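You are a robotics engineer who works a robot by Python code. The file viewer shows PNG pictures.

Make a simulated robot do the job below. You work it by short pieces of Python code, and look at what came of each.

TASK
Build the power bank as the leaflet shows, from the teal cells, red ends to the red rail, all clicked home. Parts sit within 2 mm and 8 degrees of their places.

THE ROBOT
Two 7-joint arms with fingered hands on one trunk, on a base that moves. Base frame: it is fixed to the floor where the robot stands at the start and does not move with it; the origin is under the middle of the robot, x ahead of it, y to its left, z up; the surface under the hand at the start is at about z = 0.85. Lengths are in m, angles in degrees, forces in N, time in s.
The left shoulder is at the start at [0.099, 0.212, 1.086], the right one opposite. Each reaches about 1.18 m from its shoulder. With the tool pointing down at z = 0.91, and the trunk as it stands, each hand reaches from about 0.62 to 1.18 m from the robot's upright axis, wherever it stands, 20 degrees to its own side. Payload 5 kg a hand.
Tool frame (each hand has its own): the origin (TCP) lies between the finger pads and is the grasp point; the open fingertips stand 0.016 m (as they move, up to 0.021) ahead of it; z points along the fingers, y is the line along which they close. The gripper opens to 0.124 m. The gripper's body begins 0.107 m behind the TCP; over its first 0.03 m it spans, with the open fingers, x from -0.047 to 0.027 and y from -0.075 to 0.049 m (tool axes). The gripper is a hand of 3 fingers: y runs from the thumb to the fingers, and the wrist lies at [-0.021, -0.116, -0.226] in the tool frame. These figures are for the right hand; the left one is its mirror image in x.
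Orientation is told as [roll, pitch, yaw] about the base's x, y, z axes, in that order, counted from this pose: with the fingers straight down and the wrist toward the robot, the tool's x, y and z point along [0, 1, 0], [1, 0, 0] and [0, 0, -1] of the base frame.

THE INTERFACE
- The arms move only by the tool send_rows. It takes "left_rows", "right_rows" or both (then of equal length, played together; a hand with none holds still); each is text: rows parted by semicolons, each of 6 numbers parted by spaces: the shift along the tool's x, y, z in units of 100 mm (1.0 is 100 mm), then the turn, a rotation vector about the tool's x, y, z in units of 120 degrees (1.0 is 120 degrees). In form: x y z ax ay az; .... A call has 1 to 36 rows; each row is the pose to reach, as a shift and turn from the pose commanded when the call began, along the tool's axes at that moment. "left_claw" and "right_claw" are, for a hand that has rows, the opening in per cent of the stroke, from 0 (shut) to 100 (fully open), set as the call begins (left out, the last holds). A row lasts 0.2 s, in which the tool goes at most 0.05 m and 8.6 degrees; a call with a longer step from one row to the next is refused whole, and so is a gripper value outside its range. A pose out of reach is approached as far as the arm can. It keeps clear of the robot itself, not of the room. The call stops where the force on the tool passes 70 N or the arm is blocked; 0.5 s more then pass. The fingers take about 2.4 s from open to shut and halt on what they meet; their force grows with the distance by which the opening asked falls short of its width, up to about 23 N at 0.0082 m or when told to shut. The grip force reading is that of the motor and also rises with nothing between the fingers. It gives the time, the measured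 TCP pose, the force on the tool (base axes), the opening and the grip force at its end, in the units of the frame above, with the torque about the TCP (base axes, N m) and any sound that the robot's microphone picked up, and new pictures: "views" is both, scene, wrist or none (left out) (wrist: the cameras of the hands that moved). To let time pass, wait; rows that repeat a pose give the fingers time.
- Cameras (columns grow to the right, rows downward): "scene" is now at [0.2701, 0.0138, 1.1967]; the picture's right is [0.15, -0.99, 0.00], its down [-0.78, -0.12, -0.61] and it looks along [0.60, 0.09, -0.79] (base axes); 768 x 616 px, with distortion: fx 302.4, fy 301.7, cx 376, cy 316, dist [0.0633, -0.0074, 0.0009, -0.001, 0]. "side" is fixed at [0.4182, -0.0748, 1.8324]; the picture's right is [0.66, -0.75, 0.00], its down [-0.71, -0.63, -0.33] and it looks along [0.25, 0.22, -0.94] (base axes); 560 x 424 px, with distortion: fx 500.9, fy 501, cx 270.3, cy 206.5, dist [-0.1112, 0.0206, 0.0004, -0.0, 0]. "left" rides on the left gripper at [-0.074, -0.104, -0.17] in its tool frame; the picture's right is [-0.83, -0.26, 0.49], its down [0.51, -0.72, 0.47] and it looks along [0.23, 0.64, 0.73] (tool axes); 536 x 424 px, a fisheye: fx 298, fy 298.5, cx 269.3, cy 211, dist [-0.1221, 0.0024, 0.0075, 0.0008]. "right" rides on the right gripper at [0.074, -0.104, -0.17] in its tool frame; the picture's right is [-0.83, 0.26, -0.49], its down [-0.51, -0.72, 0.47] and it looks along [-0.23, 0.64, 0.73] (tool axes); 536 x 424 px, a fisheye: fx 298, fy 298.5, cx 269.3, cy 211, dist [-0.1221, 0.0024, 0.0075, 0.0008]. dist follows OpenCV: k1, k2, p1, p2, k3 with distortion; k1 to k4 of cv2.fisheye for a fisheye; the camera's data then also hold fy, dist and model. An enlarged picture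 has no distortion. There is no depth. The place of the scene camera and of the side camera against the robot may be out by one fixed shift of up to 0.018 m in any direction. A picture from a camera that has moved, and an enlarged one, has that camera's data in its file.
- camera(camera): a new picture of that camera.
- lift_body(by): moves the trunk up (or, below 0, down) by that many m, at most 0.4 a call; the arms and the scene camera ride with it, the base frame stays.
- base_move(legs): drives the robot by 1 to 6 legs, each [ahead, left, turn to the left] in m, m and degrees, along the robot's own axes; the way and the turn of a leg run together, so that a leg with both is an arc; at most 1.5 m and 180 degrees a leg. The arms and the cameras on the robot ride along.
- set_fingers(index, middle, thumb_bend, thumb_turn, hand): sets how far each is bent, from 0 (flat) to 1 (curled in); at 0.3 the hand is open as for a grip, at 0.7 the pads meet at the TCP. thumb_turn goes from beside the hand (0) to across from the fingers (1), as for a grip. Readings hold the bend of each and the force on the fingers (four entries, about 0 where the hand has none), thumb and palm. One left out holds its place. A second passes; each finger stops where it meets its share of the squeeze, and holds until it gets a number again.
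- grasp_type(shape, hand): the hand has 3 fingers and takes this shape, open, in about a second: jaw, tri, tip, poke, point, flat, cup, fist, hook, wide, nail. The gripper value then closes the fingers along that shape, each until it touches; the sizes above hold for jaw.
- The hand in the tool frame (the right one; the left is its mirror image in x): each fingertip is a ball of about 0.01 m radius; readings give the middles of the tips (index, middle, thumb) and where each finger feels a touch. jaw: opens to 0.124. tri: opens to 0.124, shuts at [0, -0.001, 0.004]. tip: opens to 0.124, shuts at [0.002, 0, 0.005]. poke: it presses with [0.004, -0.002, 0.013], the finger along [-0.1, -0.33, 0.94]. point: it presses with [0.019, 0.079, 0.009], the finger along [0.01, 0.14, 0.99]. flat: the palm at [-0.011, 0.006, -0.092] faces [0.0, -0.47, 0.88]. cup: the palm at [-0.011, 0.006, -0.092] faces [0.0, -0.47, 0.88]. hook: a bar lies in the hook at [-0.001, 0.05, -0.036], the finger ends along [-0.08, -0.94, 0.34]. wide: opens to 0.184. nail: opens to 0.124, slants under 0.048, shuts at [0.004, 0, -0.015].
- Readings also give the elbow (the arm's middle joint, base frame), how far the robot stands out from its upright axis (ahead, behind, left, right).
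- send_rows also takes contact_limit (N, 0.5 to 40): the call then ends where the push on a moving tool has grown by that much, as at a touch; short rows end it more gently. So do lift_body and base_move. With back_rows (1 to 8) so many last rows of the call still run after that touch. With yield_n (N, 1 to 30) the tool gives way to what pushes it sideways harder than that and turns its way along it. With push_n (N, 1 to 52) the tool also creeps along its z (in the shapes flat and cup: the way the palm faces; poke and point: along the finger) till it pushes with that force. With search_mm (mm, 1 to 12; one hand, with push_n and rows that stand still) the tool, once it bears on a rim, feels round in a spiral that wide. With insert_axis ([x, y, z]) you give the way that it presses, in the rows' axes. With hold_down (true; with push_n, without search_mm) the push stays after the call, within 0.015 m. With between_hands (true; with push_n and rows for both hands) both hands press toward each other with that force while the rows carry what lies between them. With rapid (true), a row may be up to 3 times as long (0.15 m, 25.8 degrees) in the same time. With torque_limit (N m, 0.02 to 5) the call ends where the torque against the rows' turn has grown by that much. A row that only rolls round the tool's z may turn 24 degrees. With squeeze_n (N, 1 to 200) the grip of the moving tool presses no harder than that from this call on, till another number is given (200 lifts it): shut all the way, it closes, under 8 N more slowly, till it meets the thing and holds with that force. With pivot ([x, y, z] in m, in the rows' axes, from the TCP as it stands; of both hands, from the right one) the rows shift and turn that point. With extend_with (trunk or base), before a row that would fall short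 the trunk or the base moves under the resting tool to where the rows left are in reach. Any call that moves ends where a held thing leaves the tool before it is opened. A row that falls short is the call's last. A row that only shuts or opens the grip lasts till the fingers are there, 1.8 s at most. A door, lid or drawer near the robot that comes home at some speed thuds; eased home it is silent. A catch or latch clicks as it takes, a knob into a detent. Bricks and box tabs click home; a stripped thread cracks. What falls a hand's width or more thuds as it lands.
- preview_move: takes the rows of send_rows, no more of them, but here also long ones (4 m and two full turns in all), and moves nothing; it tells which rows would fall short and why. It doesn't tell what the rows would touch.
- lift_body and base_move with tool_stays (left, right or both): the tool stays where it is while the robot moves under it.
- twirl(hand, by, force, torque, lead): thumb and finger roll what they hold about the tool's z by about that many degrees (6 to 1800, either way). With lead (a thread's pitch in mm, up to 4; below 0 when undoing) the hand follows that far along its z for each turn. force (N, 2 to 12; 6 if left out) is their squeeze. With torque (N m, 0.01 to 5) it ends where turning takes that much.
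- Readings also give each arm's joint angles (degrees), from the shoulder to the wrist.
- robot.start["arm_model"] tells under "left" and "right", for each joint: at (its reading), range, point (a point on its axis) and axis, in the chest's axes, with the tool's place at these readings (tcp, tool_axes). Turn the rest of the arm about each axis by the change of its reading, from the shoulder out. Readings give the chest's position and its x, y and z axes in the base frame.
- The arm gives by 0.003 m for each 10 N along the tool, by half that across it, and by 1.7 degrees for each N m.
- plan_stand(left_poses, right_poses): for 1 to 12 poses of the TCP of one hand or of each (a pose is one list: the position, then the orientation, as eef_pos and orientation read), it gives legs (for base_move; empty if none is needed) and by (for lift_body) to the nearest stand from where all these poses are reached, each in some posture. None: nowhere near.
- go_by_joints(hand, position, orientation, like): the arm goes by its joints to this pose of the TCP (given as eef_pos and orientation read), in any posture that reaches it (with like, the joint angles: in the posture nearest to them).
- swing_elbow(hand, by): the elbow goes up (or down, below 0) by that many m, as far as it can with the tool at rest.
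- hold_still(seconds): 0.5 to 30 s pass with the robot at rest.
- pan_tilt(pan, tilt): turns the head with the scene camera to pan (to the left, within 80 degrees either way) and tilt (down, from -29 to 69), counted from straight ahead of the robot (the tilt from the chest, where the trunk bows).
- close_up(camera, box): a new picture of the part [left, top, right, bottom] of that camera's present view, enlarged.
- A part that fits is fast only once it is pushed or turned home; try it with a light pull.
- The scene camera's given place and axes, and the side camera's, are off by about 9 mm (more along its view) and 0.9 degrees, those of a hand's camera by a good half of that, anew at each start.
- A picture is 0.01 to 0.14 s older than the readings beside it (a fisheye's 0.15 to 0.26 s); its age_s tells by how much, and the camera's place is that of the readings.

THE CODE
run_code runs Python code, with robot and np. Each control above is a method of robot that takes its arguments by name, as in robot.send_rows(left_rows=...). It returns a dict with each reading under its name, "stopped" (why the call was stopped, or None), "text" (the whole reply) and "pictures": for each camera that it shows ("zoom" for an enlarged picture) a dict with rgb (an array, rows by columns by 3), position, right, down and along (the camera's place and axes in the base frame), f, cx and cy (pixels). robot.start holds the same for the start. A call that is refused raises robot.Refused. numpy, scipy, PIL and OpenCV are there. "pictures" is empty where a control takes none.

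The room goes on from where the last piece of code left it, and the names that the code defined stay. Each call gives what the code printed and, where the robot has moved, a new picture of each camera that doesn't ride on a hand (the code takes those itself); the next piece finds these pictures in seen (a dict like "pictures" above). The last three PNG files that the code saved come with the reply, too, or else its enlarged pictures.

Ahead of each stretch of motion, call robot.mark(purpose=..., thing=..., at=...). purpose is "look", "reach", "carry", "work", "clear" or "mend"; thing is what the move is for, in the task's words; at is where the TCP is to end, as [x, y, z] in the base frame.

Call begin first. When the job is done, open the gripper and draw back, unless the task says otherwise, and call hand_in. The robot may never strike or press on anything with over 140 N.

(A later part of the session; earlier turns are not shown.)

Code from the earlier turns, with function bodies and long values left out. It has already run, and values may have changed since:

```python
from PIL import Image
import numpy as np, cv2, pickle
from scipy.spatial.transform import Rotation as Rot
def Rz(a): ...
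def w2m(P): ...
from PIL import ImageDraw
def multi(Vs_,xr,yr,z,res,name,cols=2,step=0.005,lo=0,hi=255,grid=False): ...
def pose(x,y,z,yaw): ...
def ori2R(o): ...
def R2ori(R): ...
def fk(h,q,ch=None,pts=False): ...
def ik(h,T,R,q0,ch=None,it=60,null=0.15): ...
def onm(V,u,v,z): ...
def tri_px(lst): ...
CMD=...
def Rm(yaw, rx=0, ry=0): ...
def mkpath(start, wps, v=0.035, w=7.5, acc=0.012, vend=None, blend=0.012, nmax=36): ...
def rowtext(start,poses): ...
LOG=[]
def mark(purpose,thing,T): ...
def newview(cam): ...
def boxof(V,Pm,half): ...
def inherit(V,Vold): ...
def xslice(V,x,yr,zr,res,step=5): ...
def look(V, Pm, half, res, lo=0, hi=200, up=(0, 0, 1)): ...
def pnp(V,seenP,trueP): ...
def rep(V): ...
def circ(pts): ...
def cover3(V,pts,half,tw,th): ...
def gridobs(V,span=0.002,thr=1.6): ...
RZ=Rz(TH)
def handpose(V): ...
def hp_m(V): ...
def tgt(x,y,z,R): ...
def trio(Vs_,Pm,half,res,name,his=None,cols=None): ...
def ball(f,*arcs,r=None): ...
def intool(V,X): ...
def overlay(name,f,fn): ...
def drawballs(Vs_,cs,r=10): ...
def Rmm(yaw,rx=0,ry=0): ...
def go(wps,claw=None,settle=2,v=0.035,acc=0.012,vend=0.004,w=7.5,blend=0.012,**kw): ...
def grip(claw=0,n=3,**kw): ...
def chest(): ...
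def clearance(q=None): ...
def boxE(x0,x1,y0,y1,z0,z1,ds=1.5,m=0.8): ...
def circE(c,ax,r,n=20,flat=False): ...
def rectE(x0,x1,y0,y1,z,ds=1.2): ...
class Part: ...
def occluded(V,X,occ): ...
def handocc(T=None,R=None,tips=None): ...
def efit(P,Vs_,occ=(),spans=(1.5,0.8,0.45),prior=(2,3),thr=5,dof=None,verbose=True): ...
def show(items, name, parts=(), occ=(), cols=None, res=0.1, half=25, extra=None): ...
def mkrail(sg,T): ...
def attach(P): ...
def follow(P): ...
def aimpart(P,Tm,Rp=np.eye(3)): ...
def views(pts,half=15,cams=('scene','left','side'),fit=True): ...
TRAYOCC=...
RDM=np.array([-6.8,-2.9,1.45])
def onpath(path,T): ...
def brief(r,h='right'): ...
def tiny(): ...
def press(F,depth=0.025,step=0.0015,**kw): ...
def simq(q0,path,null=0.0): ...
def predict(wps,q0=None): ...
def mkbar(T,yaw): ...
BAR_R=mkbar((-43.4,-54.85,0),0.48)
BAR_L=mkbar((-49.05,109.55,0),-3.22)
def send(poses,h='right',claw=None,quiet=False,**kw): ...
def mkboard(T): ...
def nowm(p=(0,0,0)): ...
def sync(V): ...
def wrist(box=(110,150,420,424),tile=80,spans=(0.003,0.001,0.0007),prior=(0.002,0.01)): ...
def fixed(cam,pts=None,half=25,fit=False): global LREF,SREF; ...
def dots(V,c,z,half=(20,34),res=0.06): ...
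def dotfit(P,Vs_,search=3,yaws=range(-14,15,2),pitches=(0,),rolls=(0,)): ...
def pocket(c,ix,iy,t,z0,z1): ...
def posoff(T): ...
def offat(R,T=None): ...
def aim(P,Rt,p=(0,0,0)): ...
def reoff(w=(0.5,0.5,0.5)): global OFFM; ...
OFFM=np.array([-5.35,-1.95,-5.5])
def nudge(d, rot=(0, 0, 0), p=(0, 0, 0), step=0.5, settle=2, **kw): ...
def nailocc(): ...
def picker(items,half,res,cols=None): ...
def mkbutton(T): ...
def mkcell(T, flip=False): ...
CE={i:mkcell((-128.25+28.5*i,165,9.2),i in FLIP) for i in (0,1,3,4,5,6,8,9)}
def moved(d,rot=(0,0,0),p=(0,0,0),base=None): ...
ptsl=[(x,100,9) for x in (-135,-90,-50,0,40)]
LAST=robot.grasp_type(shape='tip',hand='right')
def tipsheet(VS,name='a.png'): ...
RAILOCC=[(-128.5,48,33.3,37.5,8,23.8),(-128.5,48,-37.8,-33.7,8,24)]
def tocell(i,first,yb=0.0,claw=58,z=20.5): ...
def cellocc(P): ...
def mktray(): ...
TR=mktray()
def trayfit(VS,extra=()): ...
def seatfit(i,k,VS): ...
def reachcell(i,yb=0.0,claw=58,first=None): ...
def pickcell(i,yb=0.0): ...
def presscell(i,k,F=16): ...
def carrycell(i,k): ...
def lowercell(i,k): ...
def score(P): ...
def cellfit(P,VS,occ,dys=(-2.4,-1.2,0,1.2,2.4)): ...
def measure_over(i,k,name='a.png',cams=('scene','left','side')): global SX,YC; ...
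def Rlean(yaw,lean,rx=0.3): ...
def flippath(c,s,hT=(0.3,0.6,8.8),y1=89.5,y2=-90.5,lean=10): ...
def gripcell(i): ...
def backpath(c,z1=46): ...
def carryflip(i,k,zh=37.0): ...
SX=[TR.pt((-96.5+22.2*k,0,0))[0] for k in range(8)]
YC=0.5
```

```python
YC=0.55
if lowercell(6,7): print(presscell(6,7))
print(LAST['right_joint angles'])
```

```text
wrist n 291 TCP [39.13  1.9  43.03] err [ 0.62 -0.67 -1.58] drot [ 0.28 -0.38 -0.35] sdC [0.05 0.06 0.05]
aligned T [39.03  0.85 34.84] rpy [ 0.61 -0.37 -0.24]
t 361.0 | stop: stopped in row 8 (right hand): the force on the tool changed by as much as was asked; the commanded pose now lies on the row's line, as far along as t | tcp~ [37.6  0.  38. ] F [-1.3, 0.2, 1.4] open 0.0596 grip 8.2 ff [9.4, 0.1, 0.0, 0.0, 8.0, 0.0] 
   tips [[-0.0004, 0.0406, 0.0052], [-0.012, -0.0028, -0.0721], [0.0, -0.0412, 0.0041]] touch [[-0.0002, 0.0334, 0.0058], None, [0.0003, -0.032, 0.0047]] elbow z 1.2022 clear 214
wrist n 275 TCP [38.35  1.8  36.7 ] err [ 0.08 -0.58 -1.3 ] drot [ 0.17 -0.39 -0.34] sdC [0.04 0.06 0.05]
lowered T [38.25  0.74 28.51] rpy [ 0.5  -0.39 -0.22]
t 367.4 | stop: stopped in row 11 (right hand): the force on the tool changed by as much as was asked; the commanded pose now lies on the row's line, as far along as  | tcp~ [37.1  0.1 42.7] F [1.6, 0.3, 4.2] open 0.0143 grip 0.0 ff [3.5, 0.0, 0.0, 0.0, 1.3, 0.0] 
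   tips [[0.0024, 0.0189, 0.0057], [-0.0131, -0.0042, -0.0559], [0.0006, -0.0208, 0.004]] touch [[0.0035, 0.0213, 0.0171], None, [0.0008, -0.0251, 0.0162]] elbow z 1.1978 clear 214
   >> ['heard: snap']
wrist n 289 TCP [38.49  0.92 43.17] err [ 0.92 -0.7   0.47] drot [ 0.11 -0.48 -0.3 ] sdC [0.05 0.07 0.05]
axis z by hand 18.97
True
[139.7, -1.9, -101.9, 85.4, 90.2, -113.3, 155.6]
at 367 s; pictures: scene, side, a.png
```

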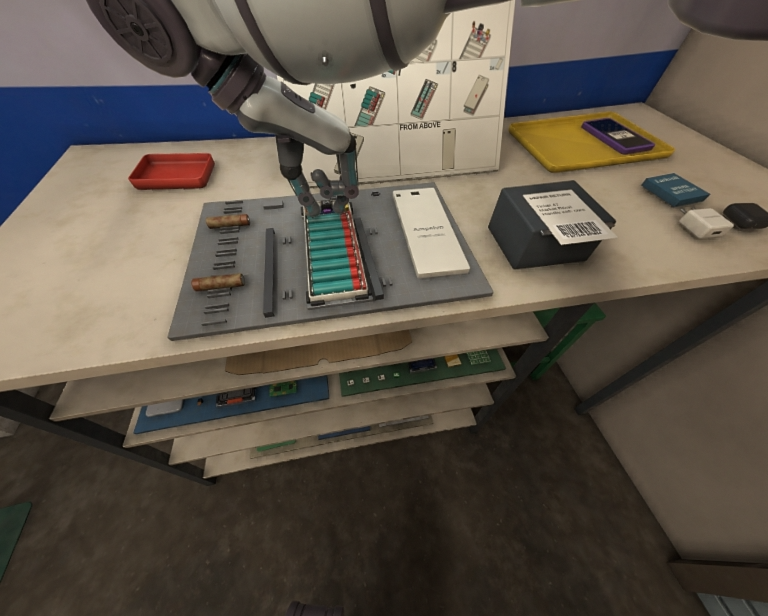

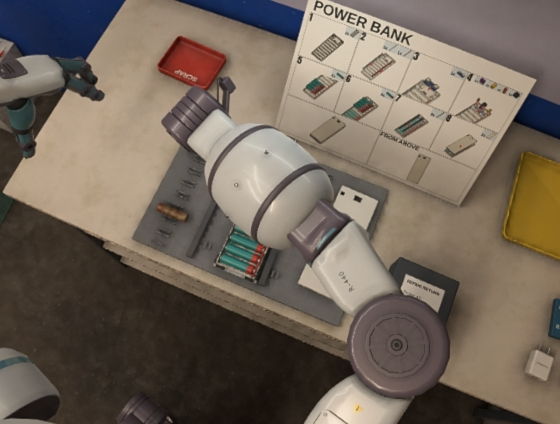

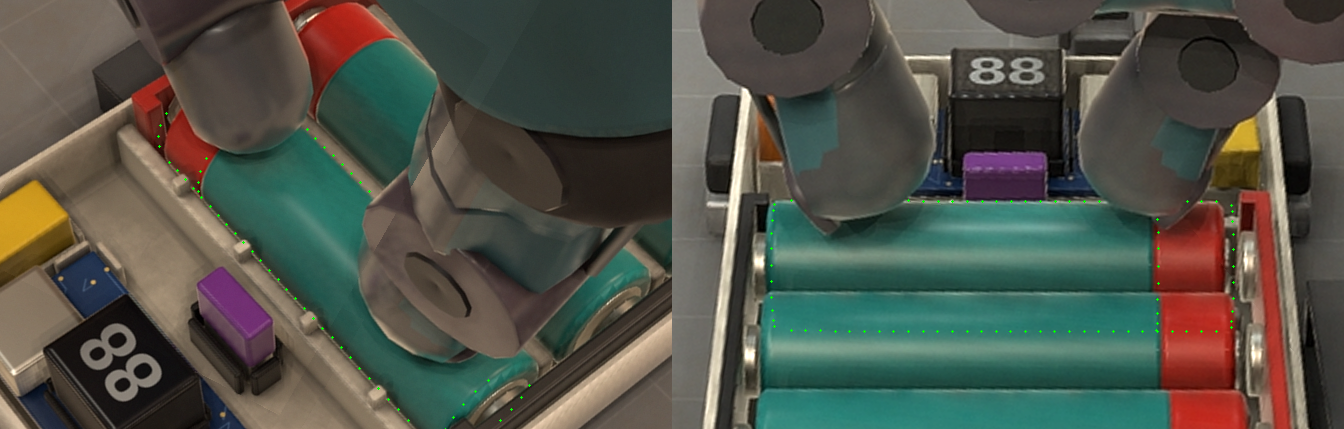

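```python
for l in LOG:
    r=l[3]
    if 28<r['time_s']<62: print(r['time_s'],(w2m(r['right_eef_pos'])*1000+RDM).round(1),r['right_orientation'],l[4],r['right_shape'],r['right_opening'],r.get('right_mean force',r['right_ft_force']),r.get('right_touch'),(r['stopped'] or '')[:20])
ptsR=[(x,-50,9) for x in (-135,-100,-60,-20,15,45)]
VS=[fixed(c,ptsR+ptsl,{'scene':18,'left':15,'side':13}[c],fit=(c!='side')) for c in ('scene','left','side')]
V=wrist(box=(60,60,480,424)); sync(V); VS=[V]+VS
print(BAR_R.pose())
occ=handocc()+list(TRAYOCC)+RAILOCC+[(-128,48,-33,33,8,26)]
efit(BAR_R,VS[:3],occ,spans=(2,1.2,0.7,0.4),prior=(5,8))
BAR_L.R=Rz(np.radians(0.7)); BAR_L.T[2]=0; efit(BAR_L,VS[1:3],handocc(),spans=(1.2,0.7,0.4),dof=(1,1,0,0,0,1))
multi([VS[1],VS[0],VS[3]],(-150,100),(-135,-25),8,0.25,'a.png',cols=3,step=0.01,hi=200)
```

```text
28.7 [-39.4  25.5  38.4] [-0.2, -0.2, 108.7] {'contact_limit': 10} jaw 0.0035 [0.23, 0.46, 3.02] [None, [-0.0101, 0.007, 0.0153], None] 
30.2 [-39.5  25.8  38.1] [-0.4, -0.5, 108.7] {'push_n': 14} jaw 0.0035 [1.02, 2.15, 11.41] [None, [-0.0101, 0.006, 0.0147], None] 
31.5 [-39.4  26.3  37.6] [-0.6, -0.7, 108.7] {'push_n': 24} jaw 0.0033 [0.18, 2.03, 21.76] [[0.0081, 0.0107, 0.0137], [-0.0102, 0.0066, 0.0138], None] 
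33.6 [-37.3  25.7  38.3] [0.0, -0.1, 108.8] {'push_n': 4} jaw 0.0052 [-0.4, 1.56, 1.09] [None, [-0.0194, 0.0095, 0.0141], None] 
34.4 [-38.   25.6  40.4] [0.0, -0.1, 108.8] {} jaw 0.0043 [0.2, 3.1, 0.4] [None, [-0.0216, 0.0082, 0.0157], None] 
36.7 [-50.4  33.8  30.3] [0.0, -4.0, 108.9] {} jaw 0.0096 [0.27, -0.31, -0.13] None 
38.6 [-49.2  35.3  29.8] [0.1, -4.1, 109.0] {'squeeze_n': 8} jaw 0.0018 [-0.2, -0.82, 0.45] [[0.0077, 0.0018, 0.0059], [-0.0153, 0.0022, 0.0069], [-0.0004, -0.0034, 0.0054]] 
40.0 [-49.8  35.7  33.2] [0.2, -4.1, 109.0] {'contact_limit': 3} jaw 0.0018 [-0.02, -0.34, 0.11] [[0.0078, 0.0016, 0.0054], [-0.0165, 0.0021, 0.0059], [0.0008, -0.0025, 0.0052]] 
41.3 [-48.9  32.8  35.7] [-1.7, -6.8, 109.1] {} jaw 0.0 [0.22, 0.16, 0.06] [[0.0076, 0.0011, 0.0057], [-0.0159, 0.0011, 0.0055], [-0.0001, -0.0016, 0.0048]] 
42.6 [-48.8  34.6  29.6] [-1.2, -7.9, 109.0] {'contact_limit': 12} jaw 0.0 [0.8, -0.6, 0.3] [[0.0078, 0.0022, 0.0062], [-0.0156, 0.0021, 0.0059], [0.0005, -0.0025, 0.005]] 
43.8 [-49.8  34.6  28.9] [-1.5, -8.0, 109.0] {'push_n': 14} jaw 0.0001 [0.9, -3.14, 10.48] [[0.0073, 0.0022, 0.0051], [-0.0162, 0.0015, 0.0056], [-0.0014, -0.0034, 0.0047]] 
45.2 [-49.8  34.6  29.2] [-1.4, -7.8, 109.0] {'contact_limit': 16} jaw 0.0 [0.82, -2.84, 8.27] [[0.0083, 0.0023, 0.0049], [-0.016, 0.0023, 0.0062], [-0.0006, -0.0029, 0.0049]] 
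46.5 [-50.2  35.2  30.1] [-1.3, -7.8, 109.0] {} jaw 0.0005 [0.43, -2.68, 2.2] [[0.0085, 0.0019, 0.0055], [-0.0153, 0.0021, 0.0054], [-0.0003, -0.0034, 0.0053]] 
48.2 [-50.1  36.1  27.6] [-1.2, -7.9, 109.0] {} jaw 0.0099 [-0.15, -0.91, 1.37] [None, None, [-0.0063, -0.0177, 0.0077]] 
49.2 [-48.8  35.8  43.3] [-1.2, -7.9, 109.0] {} jaw 0.0087 [0.6, 0.3, -0.2] None 
50.9 [-34.3  25.   41.4] [-6.2, 0.1, 108.9] {} jaw 0.0038 [0.14, -0.73, -0.2] None 
54.2 [-33.8  25.8  37.7] [-6.3, -0.5, 108.9] {'contact_limit': 30} jaw 0.0027 [-0.2, 0.8, 2.9] [[0.0084, 0.0098, 0.0137], [-0.0104, 0.0074, 0.0149], None] stopped in row 14 (r
57.2 [-44.9 -70.1  26.8] [-0.2, -3.9, 108.6] {} jaw 0.0047 [0.06, -0.14, -0.18] None 
59.0 [-44.4 -71.2  25.7] [-0.2, -3.9, 108.6] {'contact_limit': 2.5} jaw 0.0047 [0.8, 0.3, 1.0] [[0.0134, 0.0139, 0.0156], None, None] stopped in row 6 (ri
60.9 [-43.3 -72.6  25.9] [-0.4, -4.1, 108.6] {} jaw 0.0187 [0.6, -1.0, 2.38] [None, [-0.016, 0.0311, 0.0083], None] 
61.5 [-43.2 -72.9  28. ] [-0.3, -4.1, 108.6] {} jaw 0.0186 [0.0, -1.3, 1.7] [None, [-0.0148, 0.0315, 0.0096], None] 
wrist n 344 TCP [38.49  0.87 43.13] err [ 0.92 -0.75 -0.04] drot [ 0.09 -0.45 -0.28] sdC [0.03 0.06 0.03]
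T [-43.63 -48.67   0.  ] rpy [0.   0.   2.09]
T [-45.41 -48.21   0.7 ] rpy [-2.71  0.31  1.99] n {'right': 8, 'scene': 57, 'left': 19} med 0.11 sd [0.04 0.05 0.09 0.81 0.05 0.07]
T [-49.17  96.87   0.  ] rpy [0.   0.   0.66] n {'scene': 156, 'left': 124} med 0.07 sd [0.03 0.01 2.   3.   3.   0.01]
at 367 s; pictures: a.png
```

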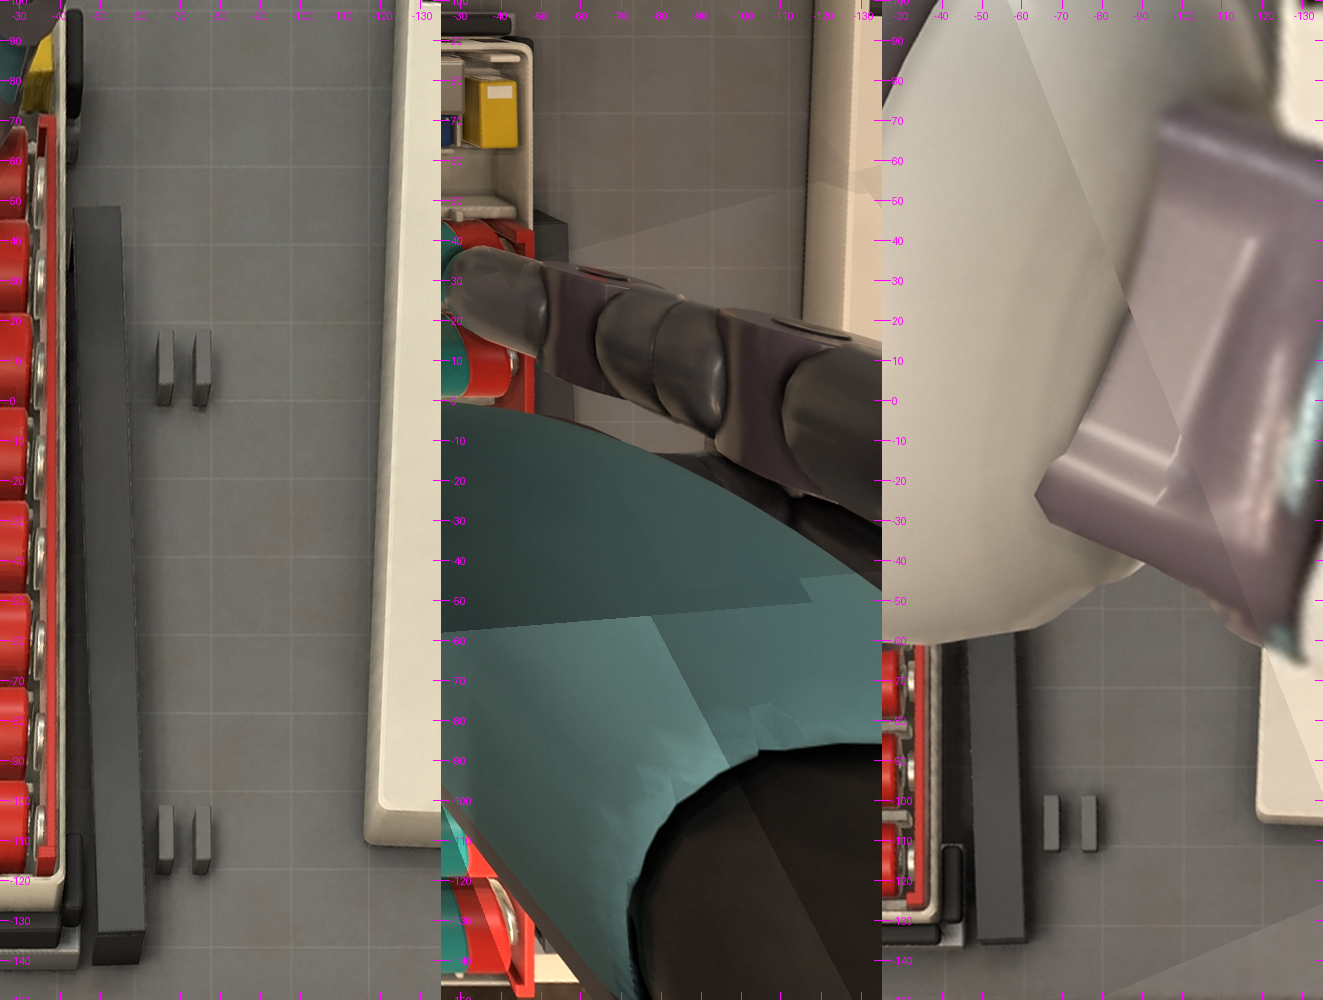

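```python
BAR_R.T=np.array([-45.4,-51.8,0]); BAR_R.R=Rz(np.radians(2.0))
VS2=[VS[0],VS[1],VS[2],fixed('side',[(-120,-55,8),(-80,-55,8)],20)]
efit(BAR_R,VS2,occ+[(-65,200,-300,100,100,400)][:0],spans=(1.2,0.7,0.4),dof=(1,1,0,0,0,1))
print([BAR_R.pt((x,5.95,10.5)).round(1) for x in (-89.8,-62,0,80,89.8)])
items=[(VS2[1],(-128,-52,8)),(VS2[3],(-128,-52,8)),(VS2[1],(40,-48,8)),(VS2[0],(40,-48,8))]
show(items,'a.png',cols=2,res=0.08,half=22,parts=[BAR_R],occ=occ); fp=picker(items,22,0.08,cols=2)
for l in LOG[:3]: print(l[3]['right_shape'],l[3]['right_opening'],l[3]['right_fingertips'])
```

```text
T [-44.92 -51.78   0.  ] rpy [0.   0.   1.98] n {'right': 25, 'scene': 154, 'left': 53, 'side': 54} med 0.09 sd [0.02 0.01 2.   3.   3.   0.01]
[array([-134.9,  -48.9,   10.5]), array([-107.1,  -48. ,   10.5]), array([-45.1, -45.8,  10.5]), array([ 34.8, -43.1,  10.5]), array([ 44.6, -42.7,  10.5])]
nail 0.016 [[0.0051, 0.0183, -0.0146], [-0.0129, -0.0038, -0.0572], [0.0032, -0.0175, -0.016]]
jaw 0.0148 [[0.008, 0.0147, 0.0046], [-0.0151, 0.0159, 0.0048], [0.0002, -0.0175, 0.0031]]
jaw 0.0134 [[0.0076, 0.0163, 0.0061], [-0.0139, 0.016, 0.0048], [0.0, -0.0172, 0.0029]]
at 367 s; pictures: a.png
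```

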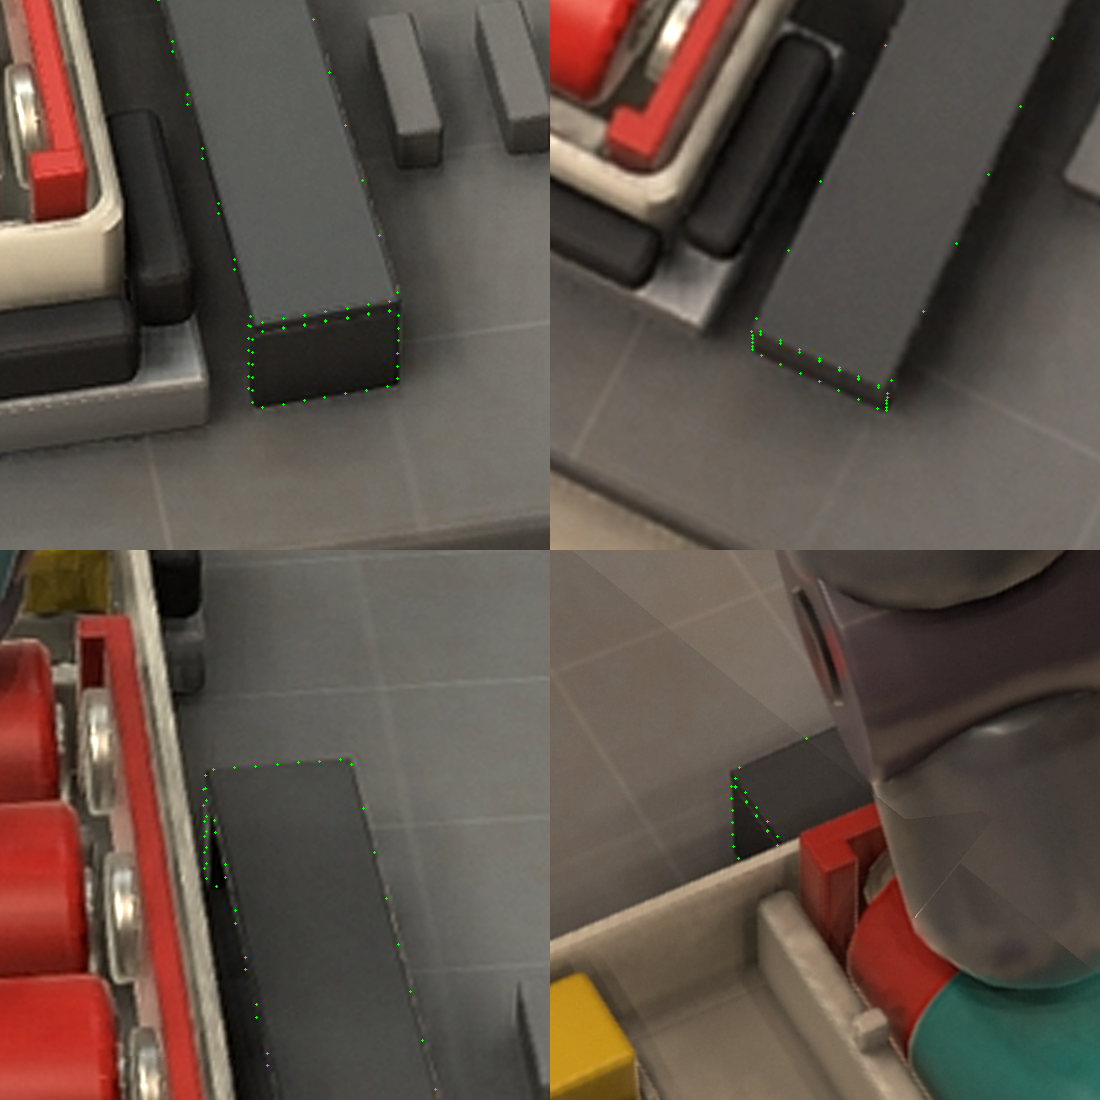

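```python
reoff((0.3,0.3,0.5))
T,R=CMD['right']
PD=np.array([0.3,-1.1,13.0]); Rg=Rmm(1.2,-0.4)
def viay(p,yaw): return aim(p,Rmm(yaw,0),PD)
wps=[(T+[0,0,0.016],R),viay((32,-3,48),-86),viay((0,-27,50),-45),viay((-35,-52,44),-2),aim((-37,-53.5,34),Rg,PD),aim((-37,-53.5,16),Rg,PD)]
predict(wps)
mark('reach','right bar',aim((-37,-50.5,10.5),Rg,PD)[0])
r=go(wps,claw=100,v=0.03,acc=0.01,w=8,blend=0.008)
pe=[(-108,-51,15),(34,-50,15)]
VS=views(pe,half=24)
Tn,Rn=nowm(); tips=np.array(LAST['right_fingertips'])*1000
ti=Tn+Rn@tips[0]; tt=Tn+Rn@tips[2]; print(ti,tt)
items=[(V,p) for p in (ti,tt) for V in VS]; ims=[]
for j,(V,P_) in enumerate(items):
    im,f_,px=look(V,P_,19,0.1,0,170); I=Image.fromarray(im); D=ImageDraw.Draw(I); rr=(9.9 if j<4 else 11.4)/0.1; D.ellipse([190-rr,190-rr,190+rr,190+rr],outline=(0,255,0)); ims.append(np.array(I))
Image.fromarray(np.vstack([np.hstack(ims[:4]),np.hstack(ims[4:])])).save('a.png')
```

```text
pred q [ 142.   28. -103.  123.   62.  -70.   83.] elbow z 1.209 min clear 155 min margin 0 err 0.0000
t 371.4 | stop:  | tcp~ [-36.1 -55.2  25.6] F [0.19, -0.04, -0.3] open 0.1105 grip 0.1 ff [0.0, 0.0, 0.0, 0.1, 0.1, 0.0] 
   tips [[0.0014, 0.0703, 0.0027], [-0.0131, -0.0042, -0.0559], [0.0001, -0.072, 0.0018]] touch None elbow z 1.2141 clear 148
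wrist n 127 TCP [-37.21 -53.21  26.  ] err [-1.32  0.47 -3.  ] drot [ 0.01 -0.52 -0.62] sdC [0.05 0.1  0.05]
[ 33.0926 -51.1132  23.9238] [-109.1894  -53.8495   23.5501]
at 381 s; pictures: scene, side, a.png
```

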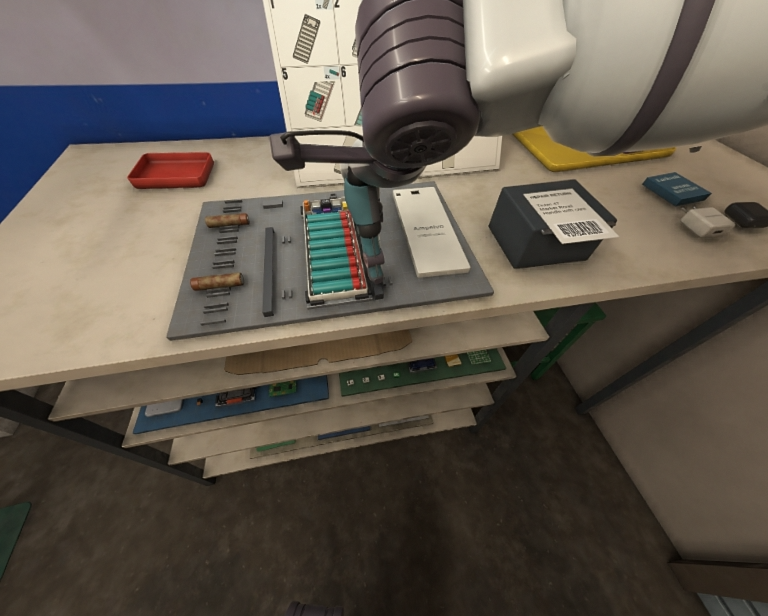

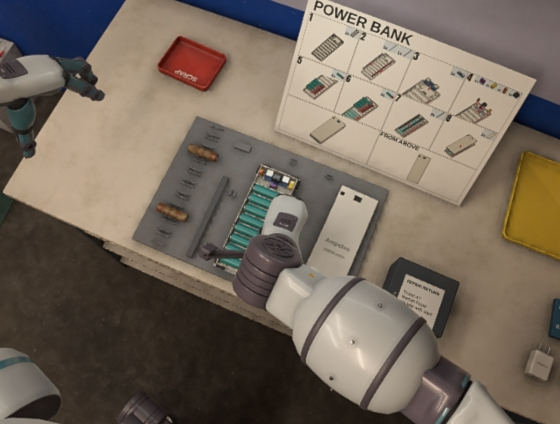

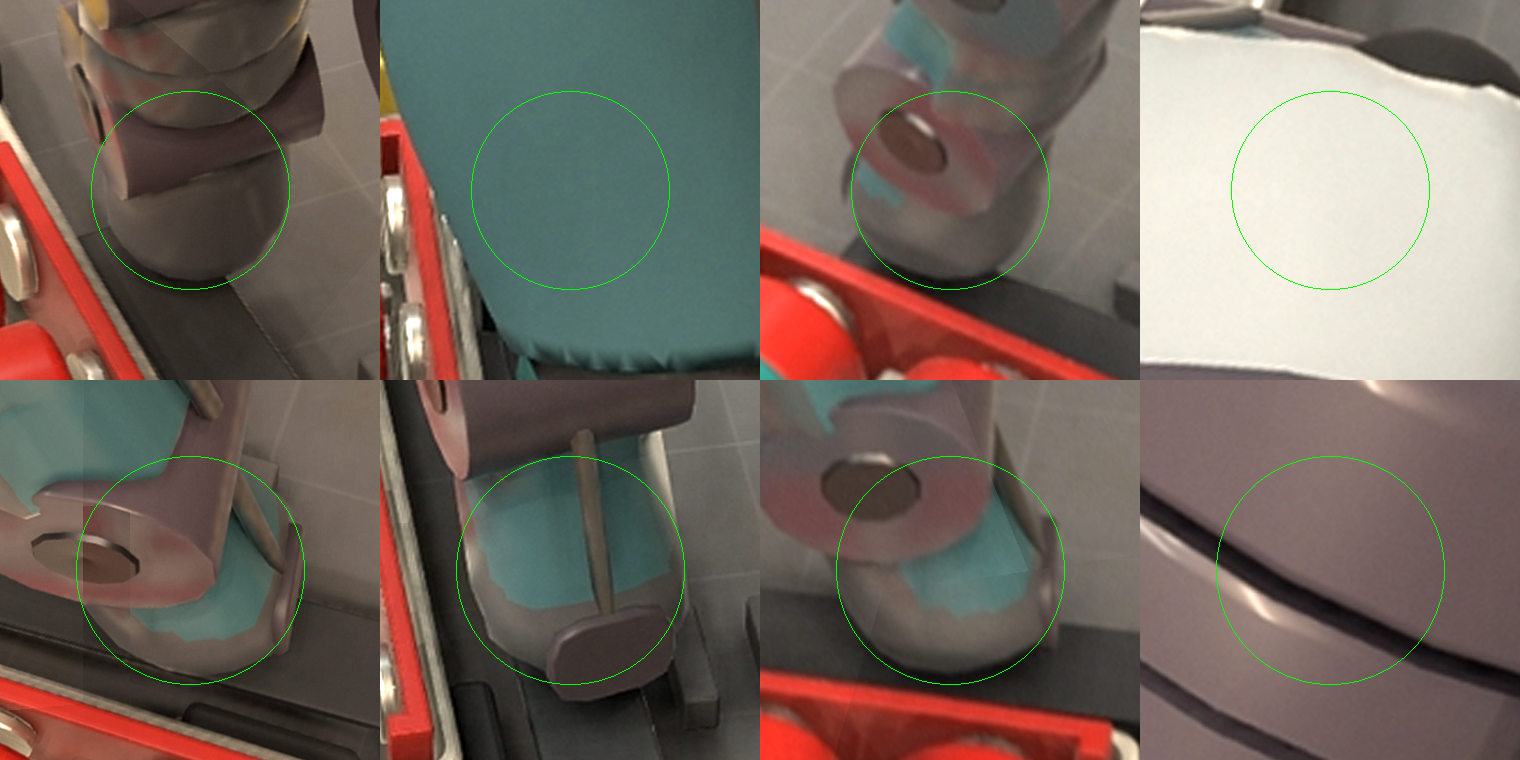

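```python
e1=moved((0,2.1,-0.5),(0,0.68,0),PD); e2=moved((0,2.1,-8),(0,0.68,0),PD)
p=[e1]+mkpath(e1,[e2],v=0.0009,acc=0.0009,vend=0.0009)
r=send(p,contact_limit=3.5)
VS=views(pe,half=24,cams=('scene','left'))
Tn,Rn=nowm(); tips=np.array(LAST['right_fingertips'])*1000
ti=Tn+Rn@tips[0]; tt=Tn+Rn@tips[2]; print(ti,tt,[None if t is None else (Tn+Rn@np.array(t)*1000).round(1) for t in LAST['right_touch']])
show([(V,p) for p in (ti-[0,0,6],tt-[0,0,6]) for V in VS],'a.png',cols=3,res=0.09,half=20)
```

```text
t 385.4 | stop: stopped in row 10 (right hand): the force on the tool changed by as much as was asked; the commanded pose now lies on the row's line, as far along as  | tcp~ [-35.  -52.2  22.9] F [0.2, -0.9, 1.1] open 0.1084 grip 0.1 ff [0.6, 0.0, 0.0, 0.1, 0.7, 0.0] 
   tips [[0.0, 0.0693, 0.0021], [-0.0131, -0.0042, -0.0559], [0.0, -0.073, 0.0019]] touch [[0.0009, 0.0694, 0.0108], None, [0.0001, -0.0723, 0.0123]] elbow z 1.2135 clear 147
wrist n 118 TCP [-36.04 -51.07  23.08] err [-0.3   0.52  0.17] drot [-0.2  -1.08 -0.53] sdC [0.06 0.1  0.07]
scene moved [-1.34 -0.12  3.88] [ 0.008 -0.02   0.001] n 500
[ 33.2689 -50.2906  21.4532] [-109.0196  -51.9398   20.684 ] [array([ 33.4, -49.5,  12.7]), None, array([-108.2,  -51.9,   10.3])]
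at 395 s; pictures: scene, side, a.png
```

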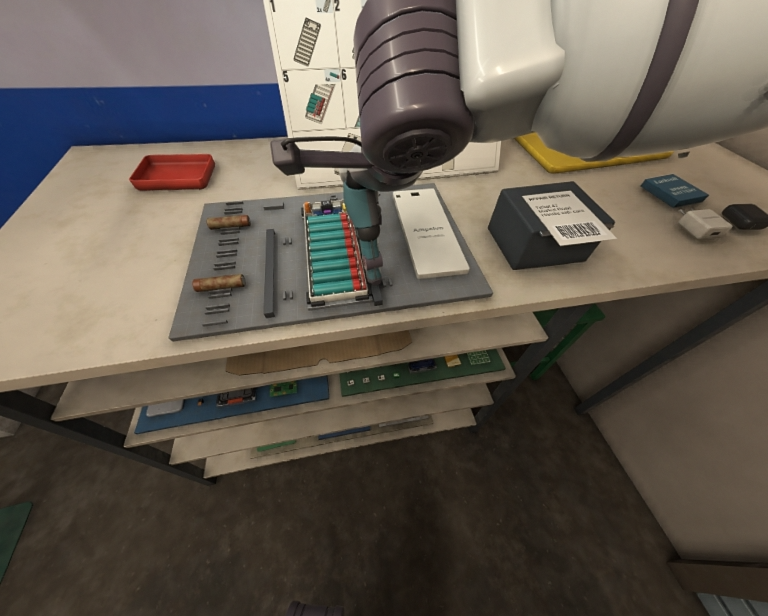

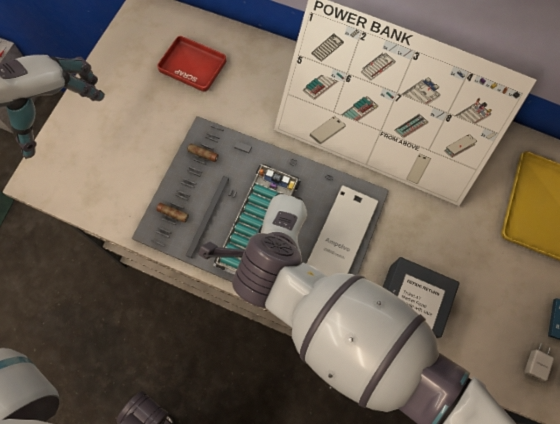

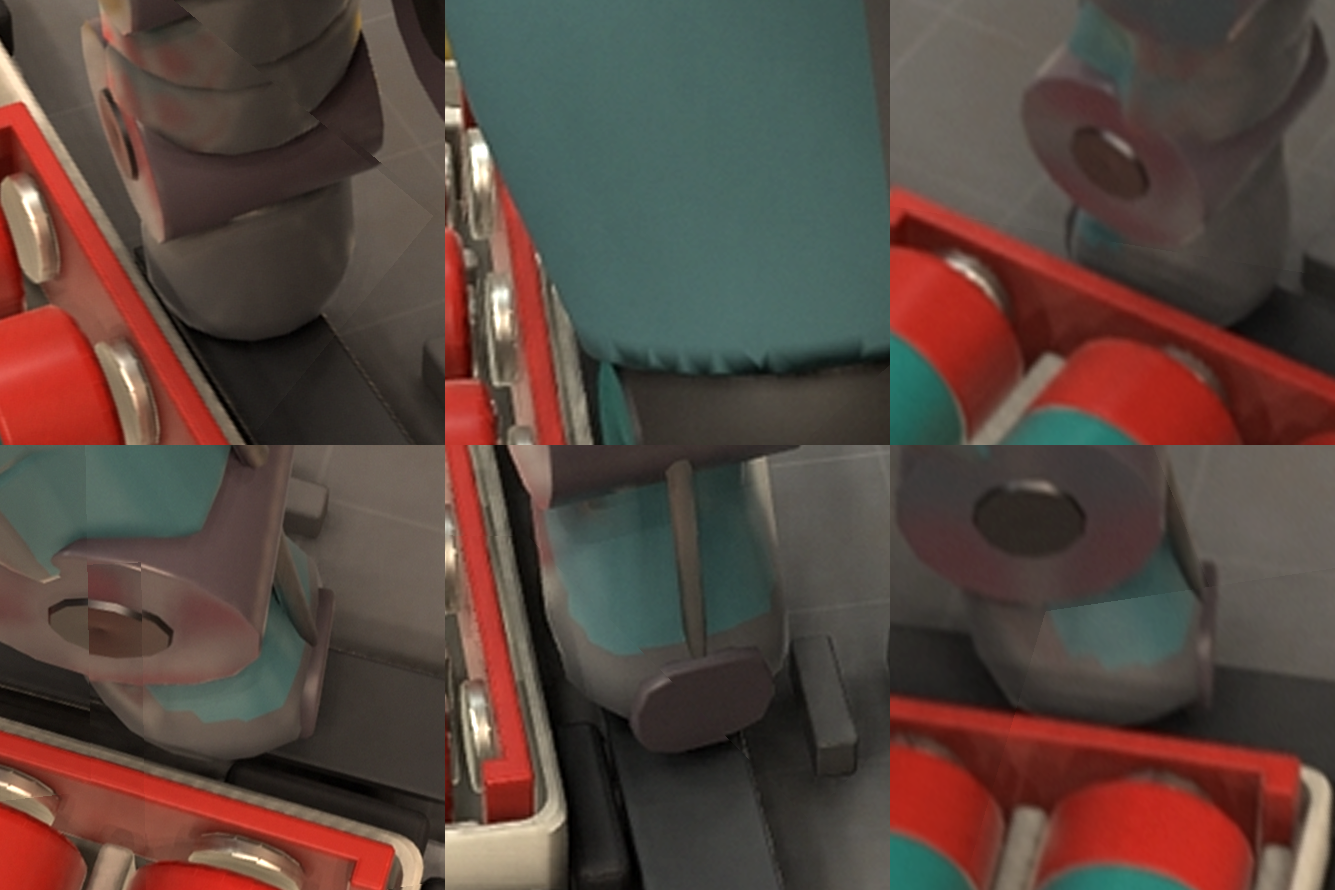

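```python
T,R=CMD['right']
end=moved((15,-11,0),(0,0,0),PD)
mark('work','right bar',moved((0,-40,0))[0])
p=[(T,R)]*2+mkpath((T,R),[end],v=0.004,acc=0.002,vend=0.002)+[end]
r=send(p,push_n=4)
def quick(cam,pts,half=16):
    return fixed(cam,pts,half,fit=False)
Vq=[quick('scene',[(-125,-62,8),(55,-60,8),(-60,-60,8)]),quick('left',[(-125,-62,8),(55,-60,8),(-60,-60,8)])]
BAR_R.T=BAR_R.T+[13,-9,0]
multi(Vq,(-150,80),(-110,-30),10.5,0.22,'a.png',cols=2,step=0.01,hi=200)
```

```text
t 397.3 | stop:  | tcp~ [-20.7 -63.1  24.1] F [0.3, 0.7, 4.0] open 0.1076 grip 0.1 ff [3.6, 0.1, 0.0, 0.1, 0.1, 0.0] 
   tips [[-0.0004, 0.0598, 0.0064], [-0.0131, -0.0042, -0.0559], [-0.0003, -0.0718, 0.0023]] touch [[-0.0002, 0.0603, 0.0132], None, None] elbow z 1.2094 clear 143
at 398 s; pictures: scene, side, a.png
```

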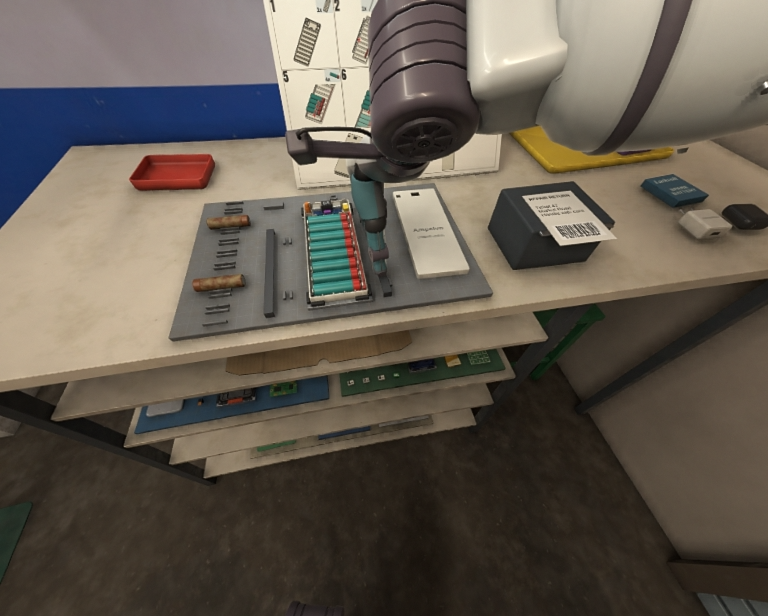

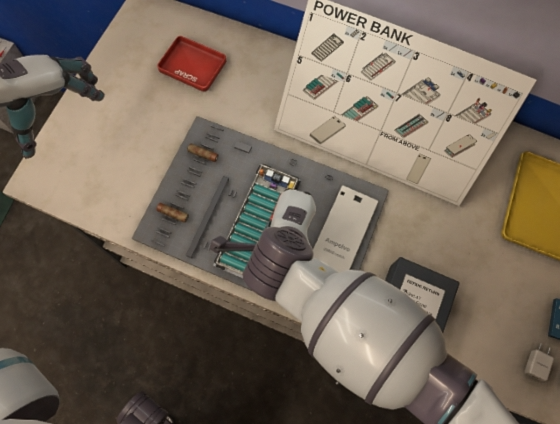

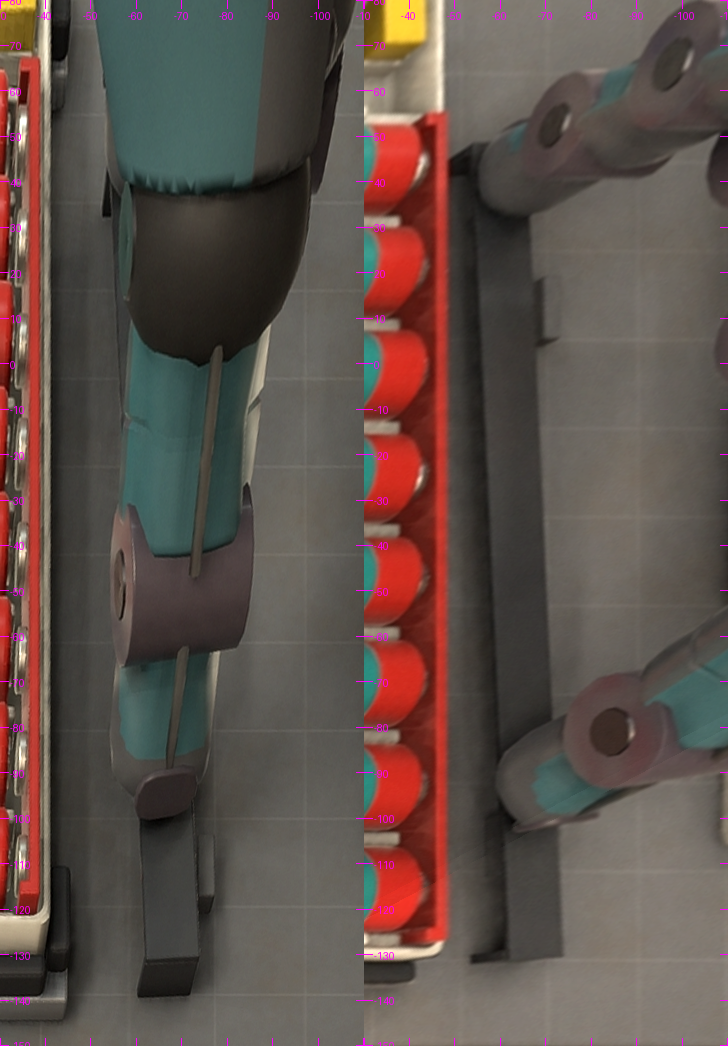

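```python
import inspect
V=wrist(); sync(V)
print(nowm())
BAR_R.T=np.array([-41.,-63,0]); BAR_R.R=Rot.from_euler('z',2,degrees=True).as_matrix()
pts=[BAR_R.pt(np.array([[x,0,7.]]))[0] for x in (-85,0,85)]
VS=[V]+[quick(c,pts,20) for c in ('scene','left','side')]
oc=handocc()+TRAYOCC
efit(BAR_R,VS,oc,spans=(2.5,1.5,0.8,0.45),prior=(3,4))
show([(v,p) for v in VS[:3] for p in pts],'a.png',[BAR_R],oc,cols=3,res=0.15,half=30)
tiny()
```

```text
wrist n 123 TCP [-21.05 -62.07  24.14] err [-0.32  0.37  0.04] drot [ 0.22 -0.89 -0.64] sdC [0.08 0.1  0.1 ]
(array([-21.0456, -62.0663,  24.1437]), array([[-0.0098,  0.9999,  0.0036],
       [ 0.9999,  0.0098, -0.0031],
       [-0.0031,  0.0036, -1.    ]]))
T [-39.37 -63.83   0.36] rpy [-0.32  0.01  2.57] n {'right': 91, 'scene': 85, 'left': 96, 'side': 22} med 0.11 sd [0.04 0.03 0.05 0.27 0.04 0.02]
at 404 s; pictures: none, as the robot has not moved
```

View a.png

```text
The path a.png is not an absolute path, it should start with `/`. Maybe you meant /a.png?
```

```python
import os
print(os.getcwd(), [ (f,os.path.getmtime(f)) for f in os.listdir('.') if f.endswith('.png')][-10:])
import glob
print(sorted(glob.glob('/tmp/*.png'),key=os.path.getmtime)[-5:])
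```

```text
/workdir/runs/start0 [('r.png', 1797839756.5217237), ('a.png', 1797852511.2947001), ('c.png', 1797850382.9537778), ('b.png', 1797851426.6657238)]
[]
at 404 s; pictures: none, as the robot has not moved
```

```python
show([(v,p) for v in VS[:3] for p in pts],'b.png',[BAR_R],oc,cols=3,res=0.15,half=30)
```

```text
at 404 s; pictures: b.png
```

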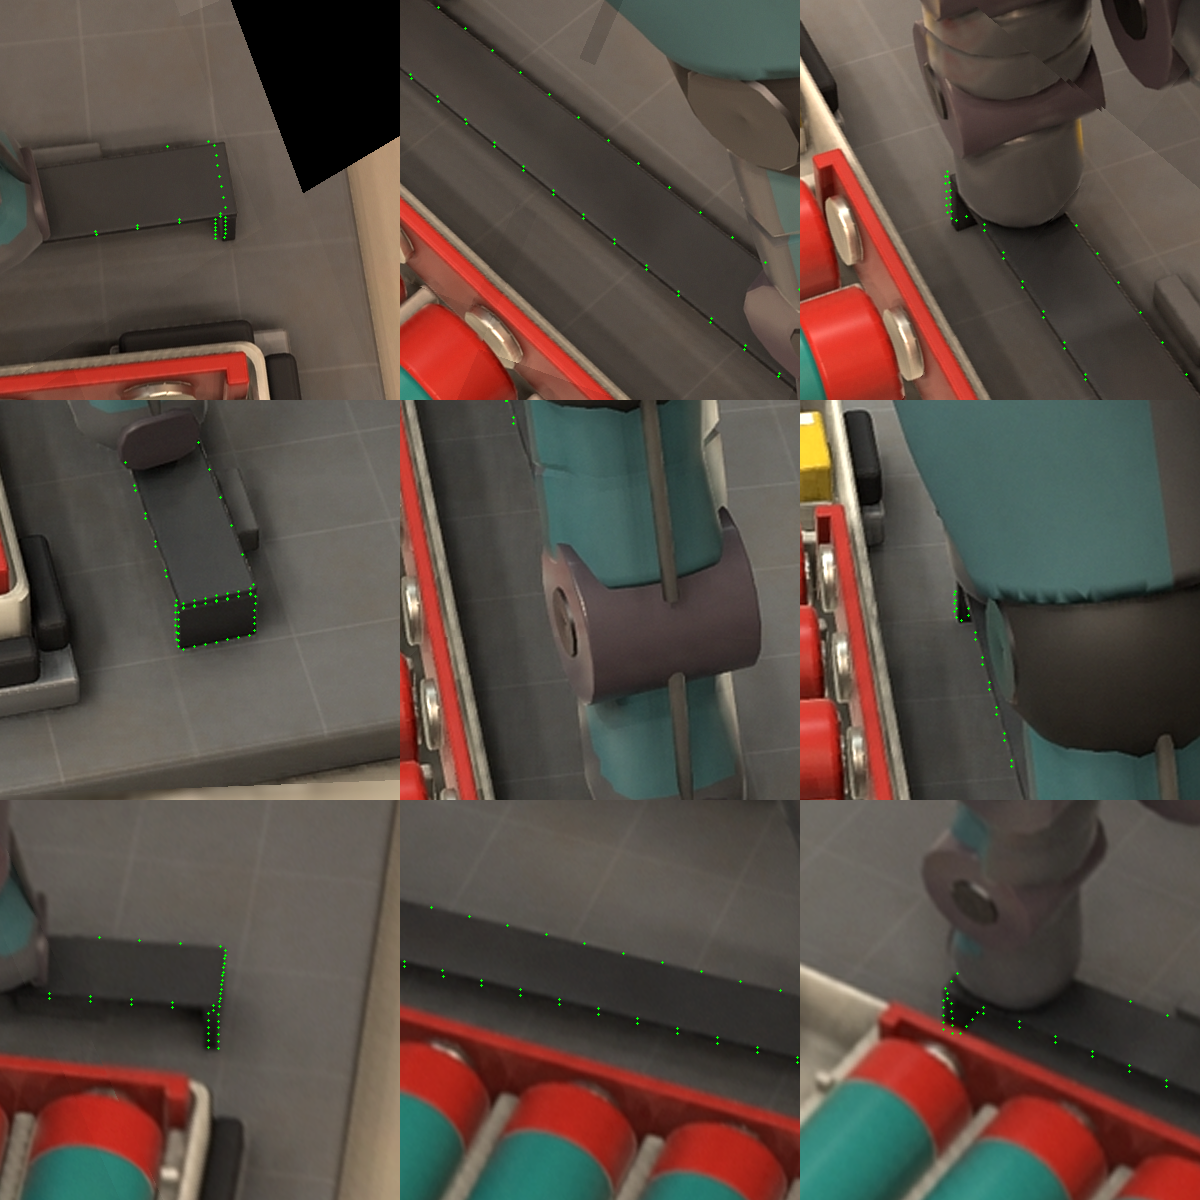

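```python
reoff((0.3,0.3,0.0))
print(Rmm(2.57).round(3), OFFM, RZ.T@offat(CMD['right'][1])*1000)
tg=aim((-33,-60.0,27.2),Rmm(2.57))
print(RZ.T@(tg[0]-CMD['right'][0])*1000)
mark('work','right bar (slide it clear of the tray)',tg[0])
r=go([moved((0,0,3.0)),tg],claw=85,v=0.006,acc=0.003,vend=0.002,blend=0.002,settle=2)
V=wrist(); sync(V)
print(LAST['right_fingertips'],LAST['right_finger forces'])
VS=[V]+[quick(c,pts,20) for c in ('scene','left')]
oc=handocc()+TRAYOCC
efit(BAR_R,VS,oc,spans=(2.5,1.5,0.8,0.45),prior=(3,4))
T,R=nowm()
for i in (0,2):
    b=T+R@np.array(LAST['right_fingertips'][i])*1000; print(b.round(1), (BAR_R.R.T@(b-BAR_R.T)).round(1))
tiny()
```

```text
[[-0.045  0.999  0.   ]
 [ 0.999  0.045  0.   ]
 [ 0.     0.    -1.   ]] [-3.7191  1.787  -8.8132] [-4.2805  2.4687 -8.8103]
[-12.1646   2.4368   3.0604]
t 406.3 | stop:  | tcp~ [-31.9 -61.6  27. ] F [0.56, 0.11, 2.14] open 0.1083 grip 8.1 ff [0.9, 0.0, 0.0, 0.0, 1.6, 0.0] 
   tips [[0.0003, 0.0525, 0.0067], [-0.0129, -0.003, -0.0703], [0.0, -0.0548, 0.0054]] touch [[0.0038, 0.0602, 0.0162], None, [0.0056, -0.0642, 0.0158]] elbow z 1.2106 clear 145
wrist n 136 TCP [-32.66 -59.57  26.91] err [ 0.34  0.42 -0.29] drot [-0.01 -0.28 -0.44] sdC [0.05 0.1  0.06]
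[[0.0003, 0.0525, 0.0067], [-0.0129, -0.003, -0.0703], [0.0, -0.0548, 0.0054]] [0.9, 0.0, 0.0, 0.0, 1.6, 0.0]
T [-40.3  -61.24  -0.15] rpy [-0.36 -0.02  2.29] n {'right': 66, 'scene': 42, 'left': 64} med 0.05 sd [0.09 0.03 0.06 0.27 0.07 0.04]
[ 19.8 -57.3  20.5] [60.2  1.4 20.6]
[-87.4 -61.6  21.2] [-47.1   1.4  21.4]
at 406 s; pictures: scene, side
```

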